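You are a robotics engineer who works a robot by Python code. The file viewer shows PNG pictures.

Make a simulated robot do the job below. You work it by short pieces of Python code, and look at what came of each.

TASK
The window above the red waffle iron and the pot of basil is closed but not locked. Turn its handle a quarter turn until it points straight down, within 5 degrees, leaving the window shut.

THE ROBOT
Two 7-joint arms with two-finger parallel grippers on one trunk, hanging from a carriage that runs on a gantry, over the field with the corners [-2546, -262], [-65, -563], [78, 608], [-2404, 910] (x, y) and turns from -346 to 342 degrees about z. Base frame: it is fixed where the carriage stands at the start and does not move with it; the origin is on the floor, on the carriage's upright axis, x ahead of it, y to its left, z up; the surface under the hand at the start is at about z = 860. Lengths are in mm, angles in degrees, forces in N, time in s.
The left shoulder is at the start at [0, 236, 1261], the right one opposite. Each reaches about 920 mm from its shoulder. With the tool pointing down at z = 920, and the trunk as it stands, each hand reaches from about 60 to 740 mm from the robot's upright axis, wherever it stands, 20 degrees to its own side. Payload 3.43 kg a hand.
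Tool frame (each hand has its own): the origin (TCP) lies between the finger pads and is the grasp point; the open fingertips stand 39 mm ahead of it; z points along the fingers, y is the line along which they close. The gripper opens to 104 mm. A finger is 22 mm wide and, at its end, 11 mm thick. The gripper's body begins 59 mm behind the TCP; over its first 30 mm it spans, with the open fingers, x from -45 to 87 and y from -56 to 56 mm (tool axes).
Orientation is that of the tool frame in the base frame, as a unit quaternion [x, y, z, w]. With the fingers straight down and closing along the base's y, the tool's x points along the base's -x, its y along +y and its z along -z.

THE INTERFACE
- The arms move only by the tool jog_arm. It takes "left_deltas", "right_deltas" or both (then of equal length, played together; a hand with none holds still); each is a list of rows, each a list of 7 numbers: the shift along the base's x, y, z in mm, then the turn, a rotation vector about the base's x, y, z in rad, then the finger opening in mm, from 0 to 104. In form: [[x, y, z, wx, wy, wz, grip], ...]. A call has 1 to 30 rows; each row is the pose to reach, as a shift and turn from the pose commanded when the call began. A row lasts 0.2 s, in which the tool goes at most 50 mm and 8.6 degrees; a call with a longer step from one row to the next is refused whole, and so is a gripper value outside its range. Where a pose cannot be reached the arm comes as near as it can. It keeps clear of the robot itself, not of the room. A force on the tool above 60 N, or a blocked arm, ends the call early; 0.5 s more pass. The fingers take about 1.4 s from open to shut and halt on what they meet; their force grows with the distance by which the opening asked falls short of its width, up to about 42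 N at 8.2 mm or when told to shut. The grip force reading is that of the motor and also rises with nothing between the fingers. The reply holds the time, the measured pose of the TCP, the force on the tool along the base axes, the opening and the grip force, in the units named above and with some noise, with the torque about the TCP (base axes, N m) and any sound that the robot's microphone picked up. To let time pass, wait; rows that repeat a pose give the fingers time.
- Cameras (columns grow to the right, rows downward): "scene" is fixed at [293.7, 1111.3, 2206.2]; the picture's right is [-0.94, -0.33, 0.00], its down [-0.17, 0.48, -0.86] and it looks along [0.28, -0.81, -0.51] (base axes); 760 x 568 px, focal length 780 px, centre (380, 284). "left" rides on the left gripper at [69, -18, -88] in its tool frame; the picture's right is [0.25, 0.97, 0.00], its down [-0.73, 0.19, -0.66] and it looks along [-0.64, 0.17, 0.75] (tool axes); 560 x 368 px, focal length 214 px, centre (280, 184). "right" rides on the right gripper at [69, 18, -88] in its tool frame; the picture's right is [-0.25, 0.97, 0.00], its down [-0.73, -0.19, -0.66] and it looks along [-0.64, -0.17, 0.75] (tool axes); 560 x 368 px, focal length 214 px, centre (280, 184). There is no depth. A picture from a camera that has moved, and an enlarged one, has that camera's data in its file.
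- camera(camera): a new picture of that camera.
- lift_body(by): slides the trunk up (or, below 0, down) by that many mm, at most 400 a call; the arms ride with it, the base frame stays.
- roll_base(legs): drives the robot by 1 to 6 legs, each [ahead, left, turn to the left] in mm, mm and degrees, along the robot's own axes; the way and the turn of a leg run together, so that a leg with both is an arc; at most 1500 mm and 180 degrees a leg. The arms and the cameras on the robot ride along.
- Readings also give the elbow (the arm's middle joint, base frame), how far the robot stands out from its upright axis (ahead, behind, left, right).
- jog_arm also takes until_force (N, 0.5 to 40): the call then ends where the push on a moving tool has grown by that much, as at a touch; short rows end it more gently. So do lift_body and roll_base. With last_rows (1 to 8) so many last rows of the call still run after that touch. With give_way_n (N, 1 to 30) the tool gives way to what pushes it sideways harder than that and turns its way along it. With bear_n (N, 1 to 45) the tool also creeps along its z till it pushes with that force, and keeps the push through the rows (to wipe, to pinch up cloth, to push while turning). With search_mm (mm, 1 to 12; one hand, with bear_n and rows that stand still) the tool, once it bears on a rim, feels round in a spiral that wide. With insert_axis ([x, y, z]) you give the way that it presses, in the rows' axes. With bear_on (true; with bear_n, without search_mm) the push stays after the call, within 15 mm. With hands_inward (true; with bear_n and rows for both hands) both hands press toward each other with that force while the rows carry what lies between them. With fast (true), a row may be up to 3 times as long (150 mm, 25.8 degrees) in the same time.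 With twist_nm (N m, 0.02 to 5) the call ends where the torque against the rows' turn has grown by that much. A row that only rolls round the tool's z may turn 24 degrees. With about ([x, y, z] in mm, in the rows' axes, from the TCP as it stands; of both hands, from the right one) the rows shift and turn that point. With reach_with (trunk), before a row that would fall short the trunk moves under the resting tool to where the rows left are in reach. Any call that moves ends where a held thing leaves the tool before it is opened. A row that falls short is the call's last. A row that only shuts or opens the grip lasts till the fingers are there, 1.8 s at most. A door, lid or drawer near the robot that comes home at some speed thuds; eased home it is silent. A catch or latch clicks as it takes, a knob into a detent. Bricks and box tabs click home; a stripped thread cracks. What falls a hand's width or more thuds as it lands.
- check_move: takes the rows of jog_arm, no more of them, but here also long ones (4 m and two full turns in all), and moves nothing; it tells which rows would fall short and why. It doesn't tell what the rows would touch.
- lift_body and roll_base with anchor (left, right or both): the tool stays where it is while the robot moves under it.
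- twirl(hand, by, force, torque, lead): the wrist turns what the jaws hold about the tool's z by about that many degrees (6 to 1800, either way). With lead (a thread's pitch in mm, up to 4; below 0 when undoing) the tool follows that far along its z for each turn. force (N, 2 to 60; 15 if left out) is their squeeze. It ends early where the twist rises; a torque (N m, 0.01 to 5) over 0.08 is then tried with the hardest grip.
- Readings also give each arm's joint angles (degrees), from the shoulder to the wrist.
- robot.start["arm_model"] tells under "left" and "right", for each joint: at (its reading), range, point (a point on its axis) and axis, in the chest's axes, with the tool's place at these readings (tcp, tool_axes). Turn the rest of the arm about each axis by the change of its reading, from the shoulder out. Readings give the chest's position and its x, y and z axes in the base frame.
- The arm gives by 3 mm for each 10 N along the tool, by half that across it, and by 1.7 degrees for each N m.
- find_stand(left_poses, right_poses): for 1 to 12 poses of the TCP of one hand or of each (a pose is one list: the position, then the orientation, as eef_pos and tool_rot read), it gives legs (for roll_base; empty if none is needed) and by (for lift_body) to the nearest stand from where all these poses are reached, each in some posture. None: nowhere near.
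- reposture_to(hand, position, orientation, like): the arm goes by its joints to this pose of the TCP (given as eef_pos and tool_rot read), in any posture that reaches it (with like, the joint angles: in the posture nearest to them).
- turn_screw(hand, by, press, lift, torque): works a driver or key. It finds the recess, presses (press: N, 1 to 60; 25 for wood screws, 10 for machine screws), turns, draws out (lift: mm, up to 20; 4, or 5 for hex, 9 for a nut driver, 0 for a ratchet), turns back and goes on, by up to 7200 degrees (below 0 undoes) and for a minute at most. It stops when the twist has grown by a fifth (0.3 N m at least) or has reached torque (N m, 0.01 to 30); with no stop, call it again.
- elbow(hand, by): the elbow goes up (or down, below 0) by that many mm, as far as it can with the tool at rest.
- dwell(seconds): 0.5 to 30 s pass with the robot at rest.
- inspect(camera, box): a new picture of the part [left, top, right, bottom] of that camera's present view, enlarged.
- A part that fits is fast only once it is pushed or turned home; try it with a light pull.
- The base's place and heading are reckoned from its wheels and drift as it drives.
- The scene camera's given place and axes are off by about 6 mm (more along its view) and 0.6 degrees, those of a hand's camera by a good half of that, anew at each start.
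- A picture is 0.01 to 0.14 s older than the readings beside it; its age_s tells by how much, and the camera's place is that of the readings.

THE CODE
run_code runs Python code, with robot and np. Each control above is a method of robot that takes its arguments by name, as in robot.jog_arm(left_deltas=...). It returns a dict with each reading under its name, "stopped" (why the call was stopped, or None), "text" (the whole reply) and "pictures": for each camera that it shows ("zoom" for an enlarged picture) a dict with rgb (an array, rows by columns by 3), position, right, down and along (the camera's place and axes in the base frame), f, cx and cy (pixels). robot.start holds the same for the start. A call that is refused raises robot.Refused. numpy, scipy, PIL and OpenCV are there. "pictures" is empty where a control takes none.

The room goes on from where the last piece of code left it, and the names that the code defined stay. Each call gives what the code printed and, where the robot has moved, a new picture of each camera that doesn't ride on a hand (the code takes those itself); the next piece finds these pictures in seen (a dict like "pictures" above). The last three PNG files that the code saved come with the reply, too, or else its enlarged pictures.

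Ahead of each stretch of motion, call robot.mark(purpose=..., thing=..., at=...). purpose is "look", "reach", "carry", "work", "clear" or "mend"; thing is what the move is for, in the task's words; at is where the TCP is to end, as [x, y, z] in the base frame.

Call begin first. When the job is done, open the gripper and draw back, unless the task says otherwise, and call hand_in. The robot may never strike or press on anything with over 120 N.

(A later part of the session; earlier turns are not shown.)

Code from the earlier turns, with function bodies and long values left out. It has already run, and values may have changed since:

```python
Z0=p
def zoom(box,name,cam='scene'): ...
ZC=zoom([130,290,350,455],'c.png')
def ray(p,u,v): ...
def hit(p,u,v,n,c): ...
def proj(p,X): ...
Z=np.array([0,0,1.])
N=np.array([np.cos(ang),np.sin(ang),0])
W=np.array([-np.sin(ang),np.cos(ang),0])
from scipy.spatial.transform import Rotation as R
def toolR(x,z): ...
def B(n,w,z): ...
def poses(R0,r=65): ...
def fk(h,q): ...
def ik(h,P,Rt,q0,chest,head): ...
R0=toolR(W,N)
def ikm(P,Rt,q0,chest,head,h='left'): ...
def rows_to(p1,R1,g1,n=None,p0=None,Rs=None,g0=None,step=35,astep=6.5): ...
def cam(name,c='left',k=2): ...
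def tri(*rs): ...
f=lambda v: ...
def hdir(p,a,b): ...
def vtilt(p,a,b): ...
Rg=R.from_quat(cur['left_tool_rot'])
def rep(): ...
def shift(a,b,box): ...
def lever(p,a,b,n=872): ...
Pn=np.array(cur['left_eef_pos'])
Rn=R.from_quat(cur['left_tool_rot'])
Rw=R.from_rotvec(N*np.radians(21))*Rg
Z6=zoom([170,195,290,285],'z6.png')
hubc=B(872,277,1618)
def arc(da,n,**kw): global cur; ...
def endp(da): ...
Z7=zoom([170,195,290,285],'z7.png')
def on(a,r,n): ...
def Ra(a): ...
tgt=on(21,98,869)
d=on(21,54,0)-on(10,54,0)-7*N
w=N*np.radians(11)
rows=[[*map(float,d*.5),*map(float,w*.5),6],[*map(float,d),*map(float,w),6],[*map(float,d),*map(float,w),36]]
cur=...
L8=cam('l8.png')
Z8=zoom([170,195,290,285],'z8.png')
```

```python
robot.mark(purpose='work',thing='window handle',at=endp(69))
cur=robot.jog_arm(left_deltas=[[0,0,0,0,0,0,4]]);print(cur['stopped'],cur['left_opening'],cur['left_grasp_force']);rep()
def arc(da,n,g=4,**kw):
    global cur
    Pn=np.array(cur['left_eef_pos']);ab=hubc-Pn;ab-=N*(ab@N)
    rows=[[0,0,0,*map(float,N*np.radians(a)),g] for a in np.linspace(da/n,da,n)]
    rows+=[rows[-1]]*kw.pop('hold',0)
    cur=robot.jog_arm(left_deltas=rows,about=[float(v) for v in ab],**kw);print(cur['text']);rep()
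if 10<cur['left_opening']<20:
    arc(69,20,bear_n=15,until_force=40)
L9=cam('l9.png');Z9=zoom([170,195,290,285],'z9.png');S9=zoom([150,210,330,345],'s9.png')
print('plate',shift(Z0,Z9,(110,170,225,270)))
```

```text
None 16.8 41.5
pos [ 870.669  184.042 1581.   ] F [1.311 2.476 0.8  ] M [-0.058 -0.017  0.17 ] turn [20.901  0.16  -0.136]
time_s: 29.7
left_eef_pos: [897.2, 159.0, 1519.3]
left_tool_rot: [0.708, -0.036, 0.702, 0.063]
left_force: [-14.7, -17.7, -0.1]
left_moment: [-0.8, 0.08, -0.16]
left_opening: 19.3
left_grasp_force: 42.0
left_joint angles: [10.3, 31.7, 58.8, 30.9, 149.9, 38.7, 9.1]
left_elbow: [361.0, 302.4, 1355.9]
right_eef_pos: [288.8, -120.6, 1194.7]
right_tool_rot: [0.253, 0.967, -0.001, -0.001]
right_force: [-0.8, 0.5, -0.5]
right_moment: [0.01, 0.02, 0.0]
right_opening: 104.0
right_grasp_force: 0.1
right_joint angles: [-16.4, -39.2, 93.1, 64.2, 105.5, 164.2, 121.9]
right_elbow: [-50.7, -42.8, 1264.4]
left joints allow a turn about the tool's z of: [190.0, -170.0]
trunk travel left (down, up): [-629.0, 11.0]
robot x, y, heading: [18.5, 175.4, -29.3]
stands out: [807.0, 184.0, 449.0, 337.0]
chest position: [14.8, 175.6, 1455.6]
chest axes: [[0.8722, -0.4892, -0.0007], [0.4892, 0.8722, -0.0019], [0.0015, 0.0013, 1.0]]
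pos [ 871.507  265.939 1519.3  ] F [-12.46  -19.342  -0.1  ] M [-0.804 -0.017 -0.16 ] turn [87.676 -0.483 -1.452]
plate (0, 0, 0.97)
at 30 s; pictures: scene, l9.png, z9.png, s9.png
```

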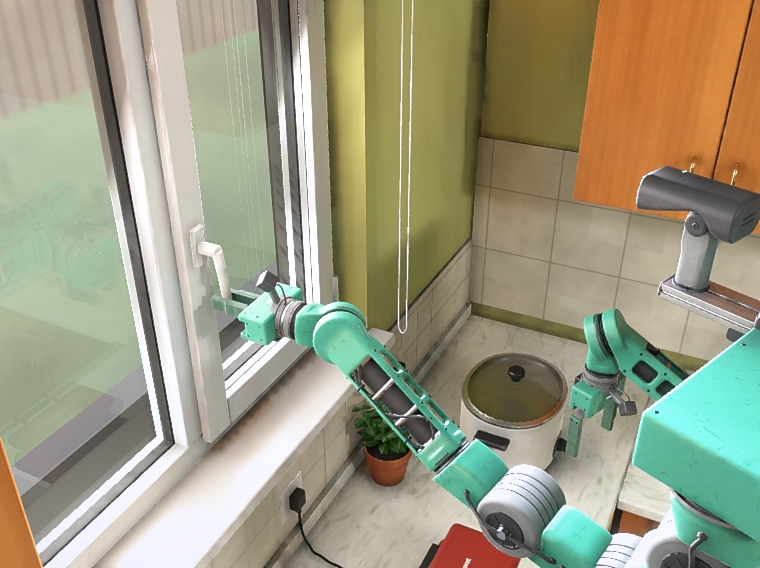

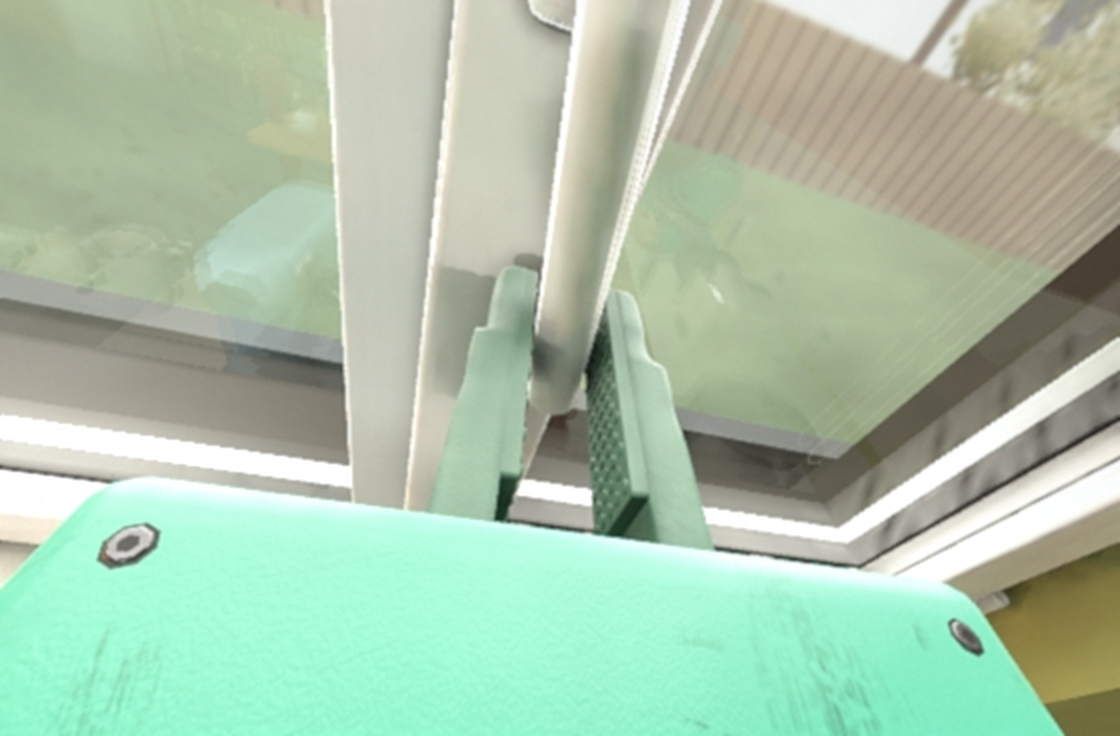

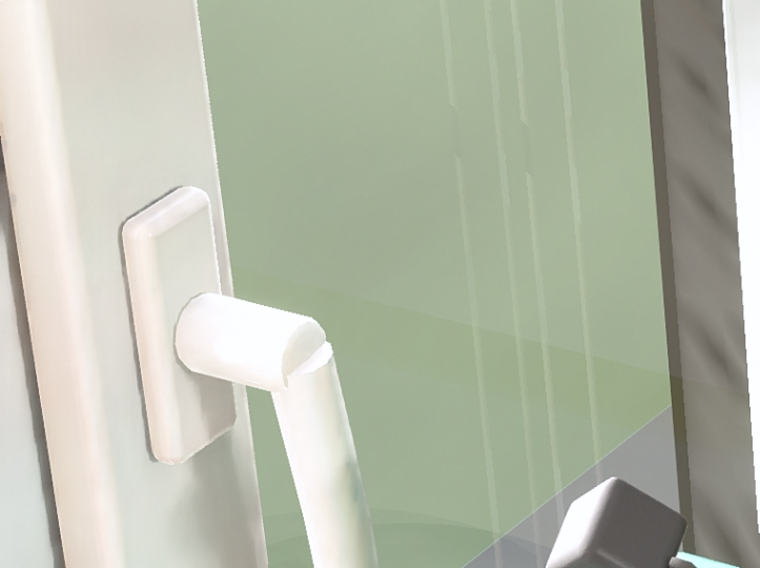

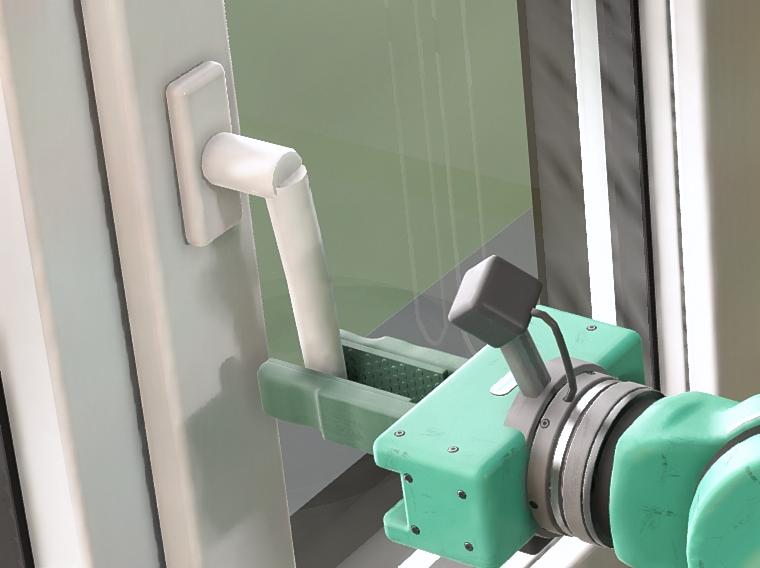

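```python
print(lever(L8,(660/2,0),(541/2,388/2),874))
print(lever(L9,(632/2,0),(558/2,398/2),874))
print(vtilt(L9,(455/2,0),(408/2,505/2)),vtilt(L9,(328/2,0),(352/2,500/2)))
print(lever(S9,(288,176),(324,365),866))
```

```text
(array([ 874.   ,  251.748, 1607.892]), array([ 874.   ,  166.858, 1576.296]), np.float64(20.414683161760614), np.float64(90.57920897799697))
(array([ 874.   ,  276.079, 1588.347]), array([ 874.   ,  261.599, 1498.628]), np.float64(80.83173650767426), np.float64(90.88084417003152))
0.8226016505049724 0.25912985324909893
(array([ 866.   ,  281.635, 1616.95 ]), array([ 866.   ,  273.839, 1529.164]), np.float64(84.92480751369963), np.float64(88.13082134150396))
at 30 s; pictures: none, as the robot has not moved
```

```python
robot.mark(purpose='work',thing='window handle',at=endp(8))
arc(8,4,hold=2,bear_n=12,until_force=22)
L10=cam('l10.png');S10=zoom([150,210,330,345],'s10.png')
```

```text
time_s: 31.0
left_eef_pos: [898.8, 171.8, 1518.0]
left_tool_rot: [0.705, -0.085, 0.704, 0.015]
left_force: [-13.4, -21.8, 0.1]
left_mean force: [-14.49, -20.36, -0.11]
left_moment: [-1.08, 0.28, -0.19]
left_opening: 19.3
left_grasp_force: 42.1
left_joint angles: [11.6, 30.5, 60.6, 30.3, 152.4, 38.2, -0.4]
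left_elbow: [362.6, 308.5, 1356.9]
right_eef_pos: [288.8, -120.9, 1194.7]
right_tool_rot: [0.253, 0.967, -0.001, -0.001]
right_force: [-0.8, 0.7, -0.1]
right_mean force: [0.03, -0.14, 0.07]
right_moment: [-0.02, 0.01, 0.01]
right_opening: 104.0
right_grasp_force: 0.1
right_joint angles: [-16.4, -39.2, 93.1, 64.3, 105.5, 164.2, 121.9]
right_elbow: [-50.7, -42.8, 1264.4]
left joints allow a turn about the tool's z of: [180.0, -180.0]
trunk travel left (down, up): [-629.0, 11.0]
robot x, y, heading: [18.6, 175.3, -29.3]
stands out: [802.0, 184.0, 462.0, 337.0]
chest position: [14.9, 175.5, 1455.6]
chest axes: [[0.872, -0.4896, -0.0005], [0.4895, 0.872, -0.002], [0.0014, 0.0015, 1.0]]
heard: thud
pos [ 871.554  278.839 1518.   ] F [-10.676 -23.256   0.1  ] M [-1.106  0.148 -0.19 ] turn [95.548 -0.484 -1.595]
at 31 s; pictures: scene, l10.png, s10.png
```

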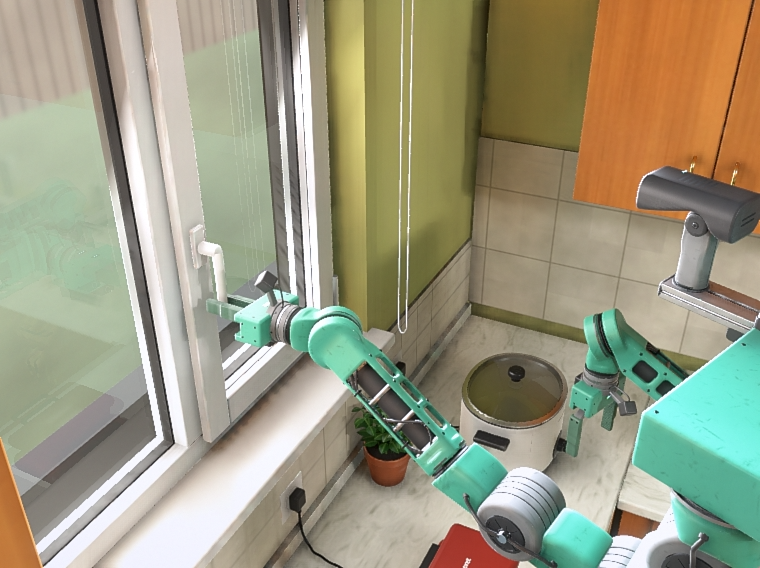

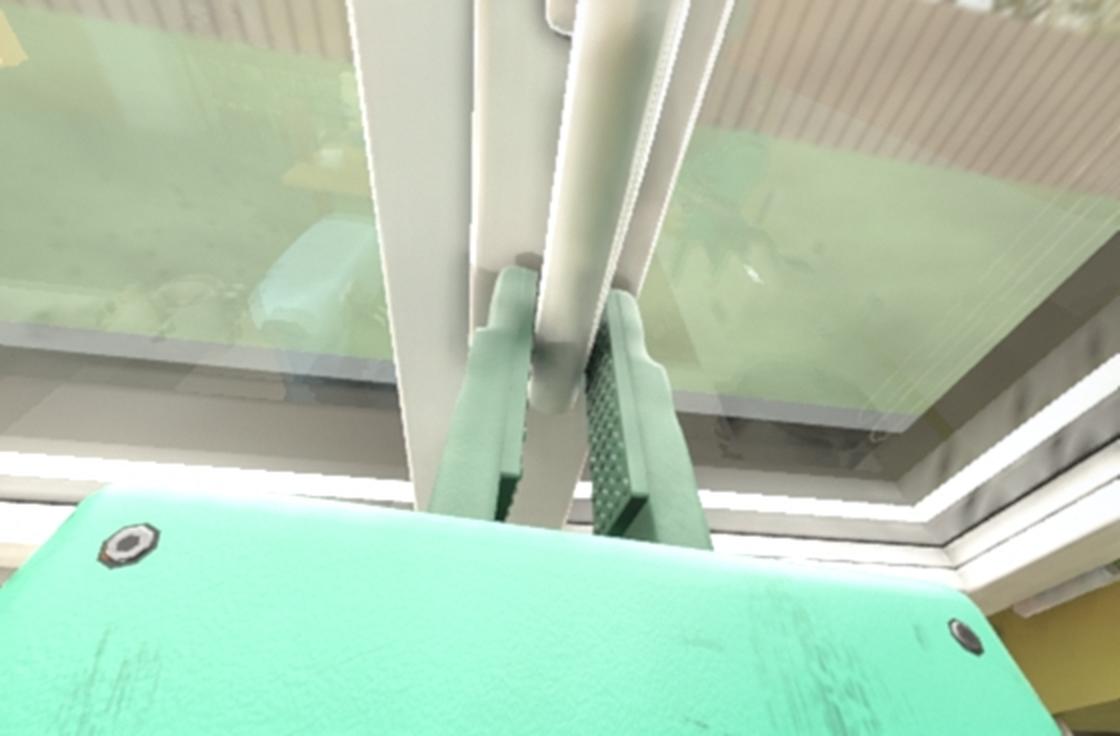

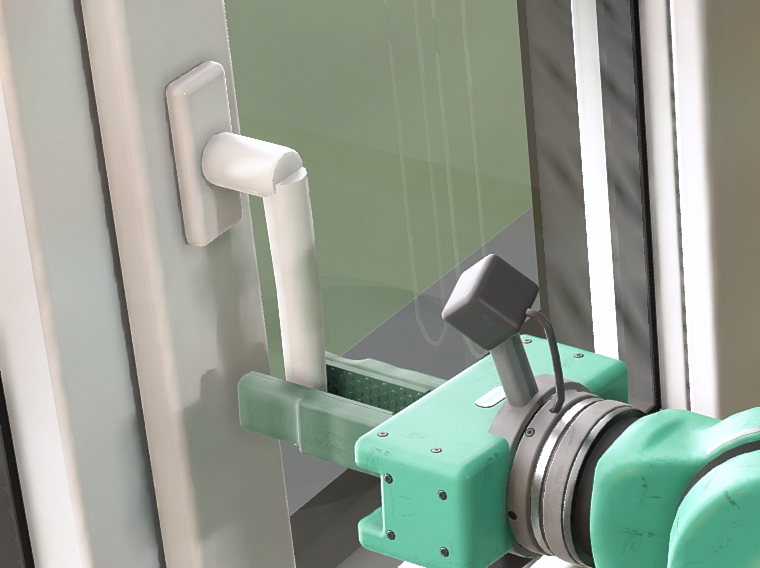

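```python
print(lever(L10,(634/2,0),(554/2,398/2),874))
print(vtilt(L10,(476/2,0),(471/2,340/2)),vtilt(L10,(348/2,0),(415/2,508/2)),vtilt(L10,(733/2,0),(641/2,288/2)))
print(lever(S10,(288,176),(305,380),866))
RR=cam('r.png','right',1)
```

```text
(array([ 874.   ,  279.971, 1588.382]), array([ 874.   ,  279.129, 1495.893]), np.float64(89.47791362457514), np.float64(92.4926762327386))
0.5372783196294891 0.23165094183059493 0.3854399143851416
(array([ 866.   ,  281.635, 1616.95 ]), array([ 866.   ,  286.227, 1529.223]), np.float64(92.9961143911669), np.float64(87.84703592481769))
at 31 s; pictures: r.png
```

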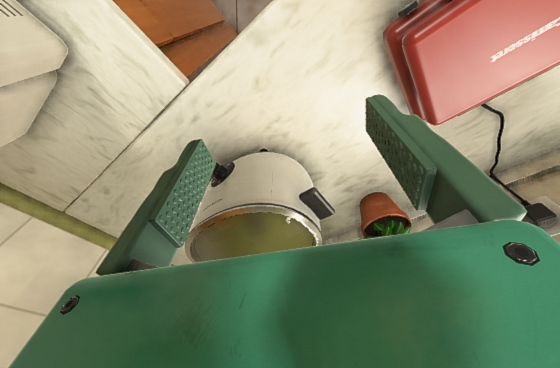

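```python
Pn=np.array(cur['left_eef_pos'])
robot.mark(purpose='clear',thing='window handle',at=[float(v) for v in Pn-150*N+30*Z])
d=-11*W-3*N;w=N*np.radians(-7)
rows=[[*map(float,d*.5),*map(float,w*.5),4],[*map(float,d),*map(float,w),30],[*map(float,d),*map(float,w),56]]
for n,z in ((12,0),(35,0),(65,5),(100,15),(130,25),(150,30)):
    rows.append([*map(float,d-n*N+z*Z),*map(float,w),70])
cur=robot.jog_arm(left_deltas=rows);print(cur['text']);rep()
L11=cam('l11.png');Z11=zoom([170,195,290,285],'z11.png');S11=zoom([150,210,330,345],'s11.png')
ZC11=robot.inspect(camera='scene',box=[130,290,350,455])['pictures']['zoom']
print('plate',shift(Z0,Z11,(110,170,225,270)),'sash corner',shift(ZC,ZC11,(255,440,350,535)))
```

```text
time_s: 33.9
left_eef_pos: [752.9, 191.5, 1548.4]
left_tool_rot: [0.705, -0.05, 0.706, 0.04]
left_force: [0.0, -1.0, 0.4]
left_moment: [-0.02, -0.02, 0.01]
left_opening: 69.6
left_grasp_force: 0.0
left_joint angles: [7.5, -3.6, 82.4, 58.2, 145.4, 56.8, -2.8]
left_elbow: [274.8, 323.5, 1298.4]
right_eef_pos: [289.2, -118.9, 1195.6]
right_tool_rot: [0.253, 0.967, 0.0, 0.0]
right_force: [0.6, -0.3, 0.4]
right_moment: [0.0, -0.02, 0.01]
right_opening: 104.0
right_grasp_force: 0.1
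right_joint angles: [-16.4, -39.2, 93.1, 64.2, 105.5, 164.2, 121.9]
right_elbow: [-50.7, -42.8, 1264.4]
left joints allow a turn about the tool's z of: [170.0, -180.0]
trunk travel left (down, up): [-629.0, 11.0]
robot x, y, heading: [18.6, 175.4, -29.3]
stands out: [683.0, 183.0, 429.0, 336.0]
chest position: [15.4, 174.9, 1456.5]
chest axes: [[0.8722, -0.4891, 0.0], [0.4891, 0.8722, 0.0], [0.0, 0.0, 1.0]]
pos [ 724.343  280.817 1548.4  ] F [ 0.12  -0.993  0.4  ] M [-0.017 -0.022  0.01 ] turn [90.707 -0.206 -0.579]
plate (0, 0, 0.97) sash corner (0, 0, 0.92)
at 34 s; pictures: scene, l11.png, z11.png, s11.png
```

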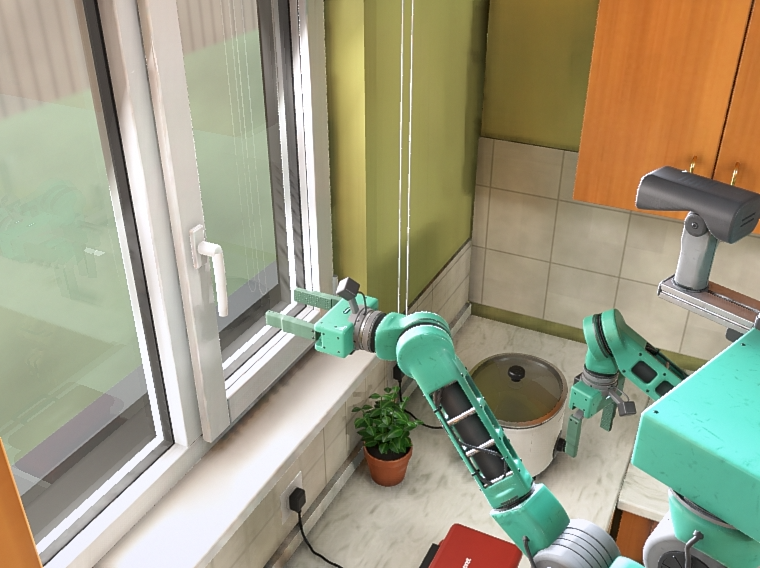

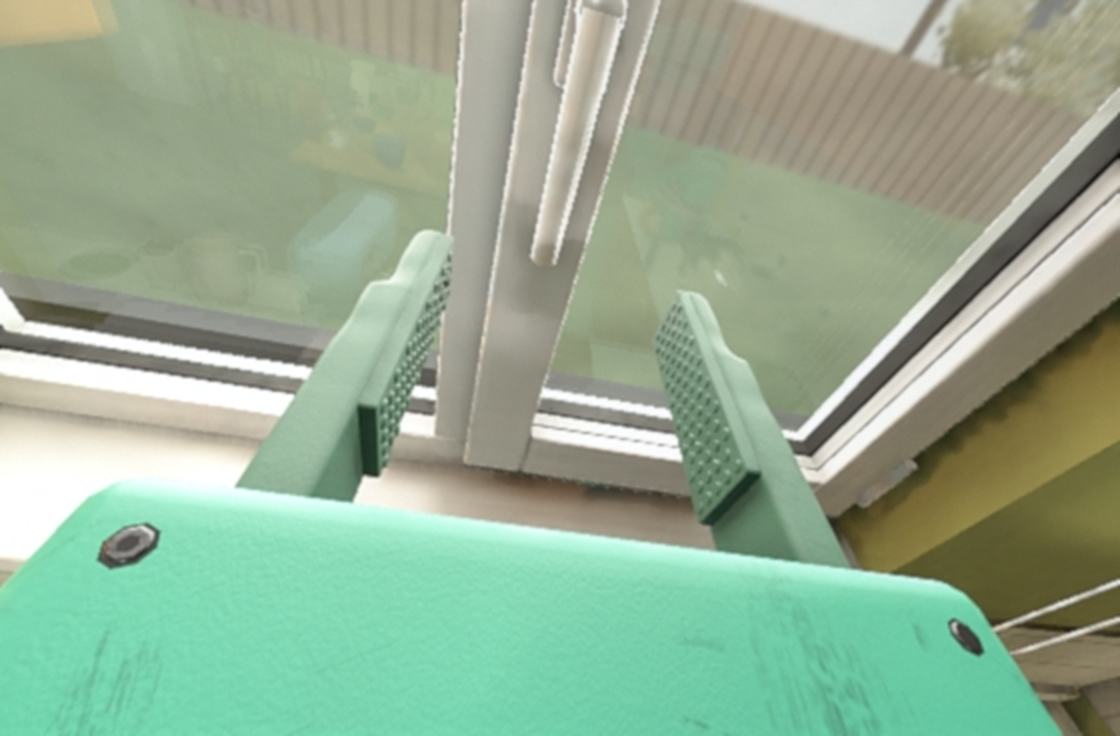

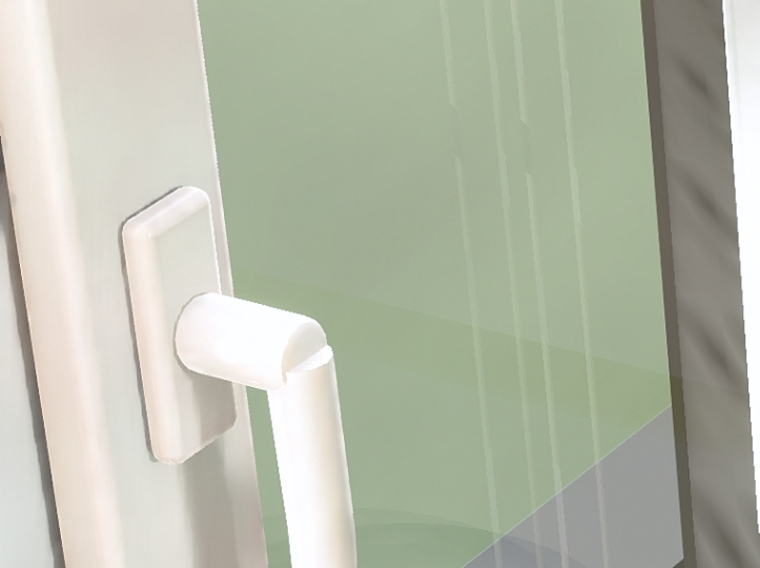

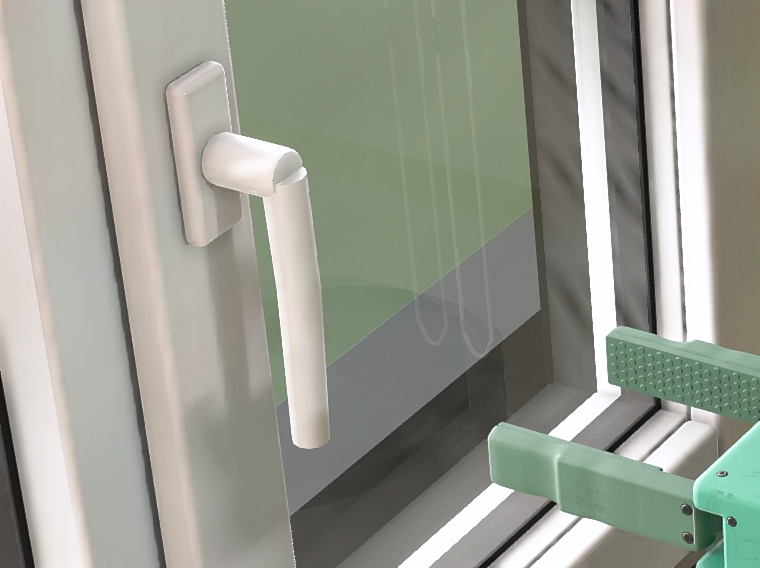

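```python
print(lever(L11,(602/2,10/2),(544/2,257/2),874))
print(vtilt(L11,(531/2,0),(466/2,460/2)),vtilt(L11,(659/2,0),(541/2,400/2)))
```

```text
(array([ 874.   ,  277.898, 1617.524]), array([ 874.   ,  277.33 , 1499.551]), np.float64(89.72432582675783), np.float64(117.97413408491224))
0.8491269389757071 0.5283877451944948
at 34 s; pictures: none, as the robot has not moved
```

Request:
hand_in()

```text
Handed in.
```

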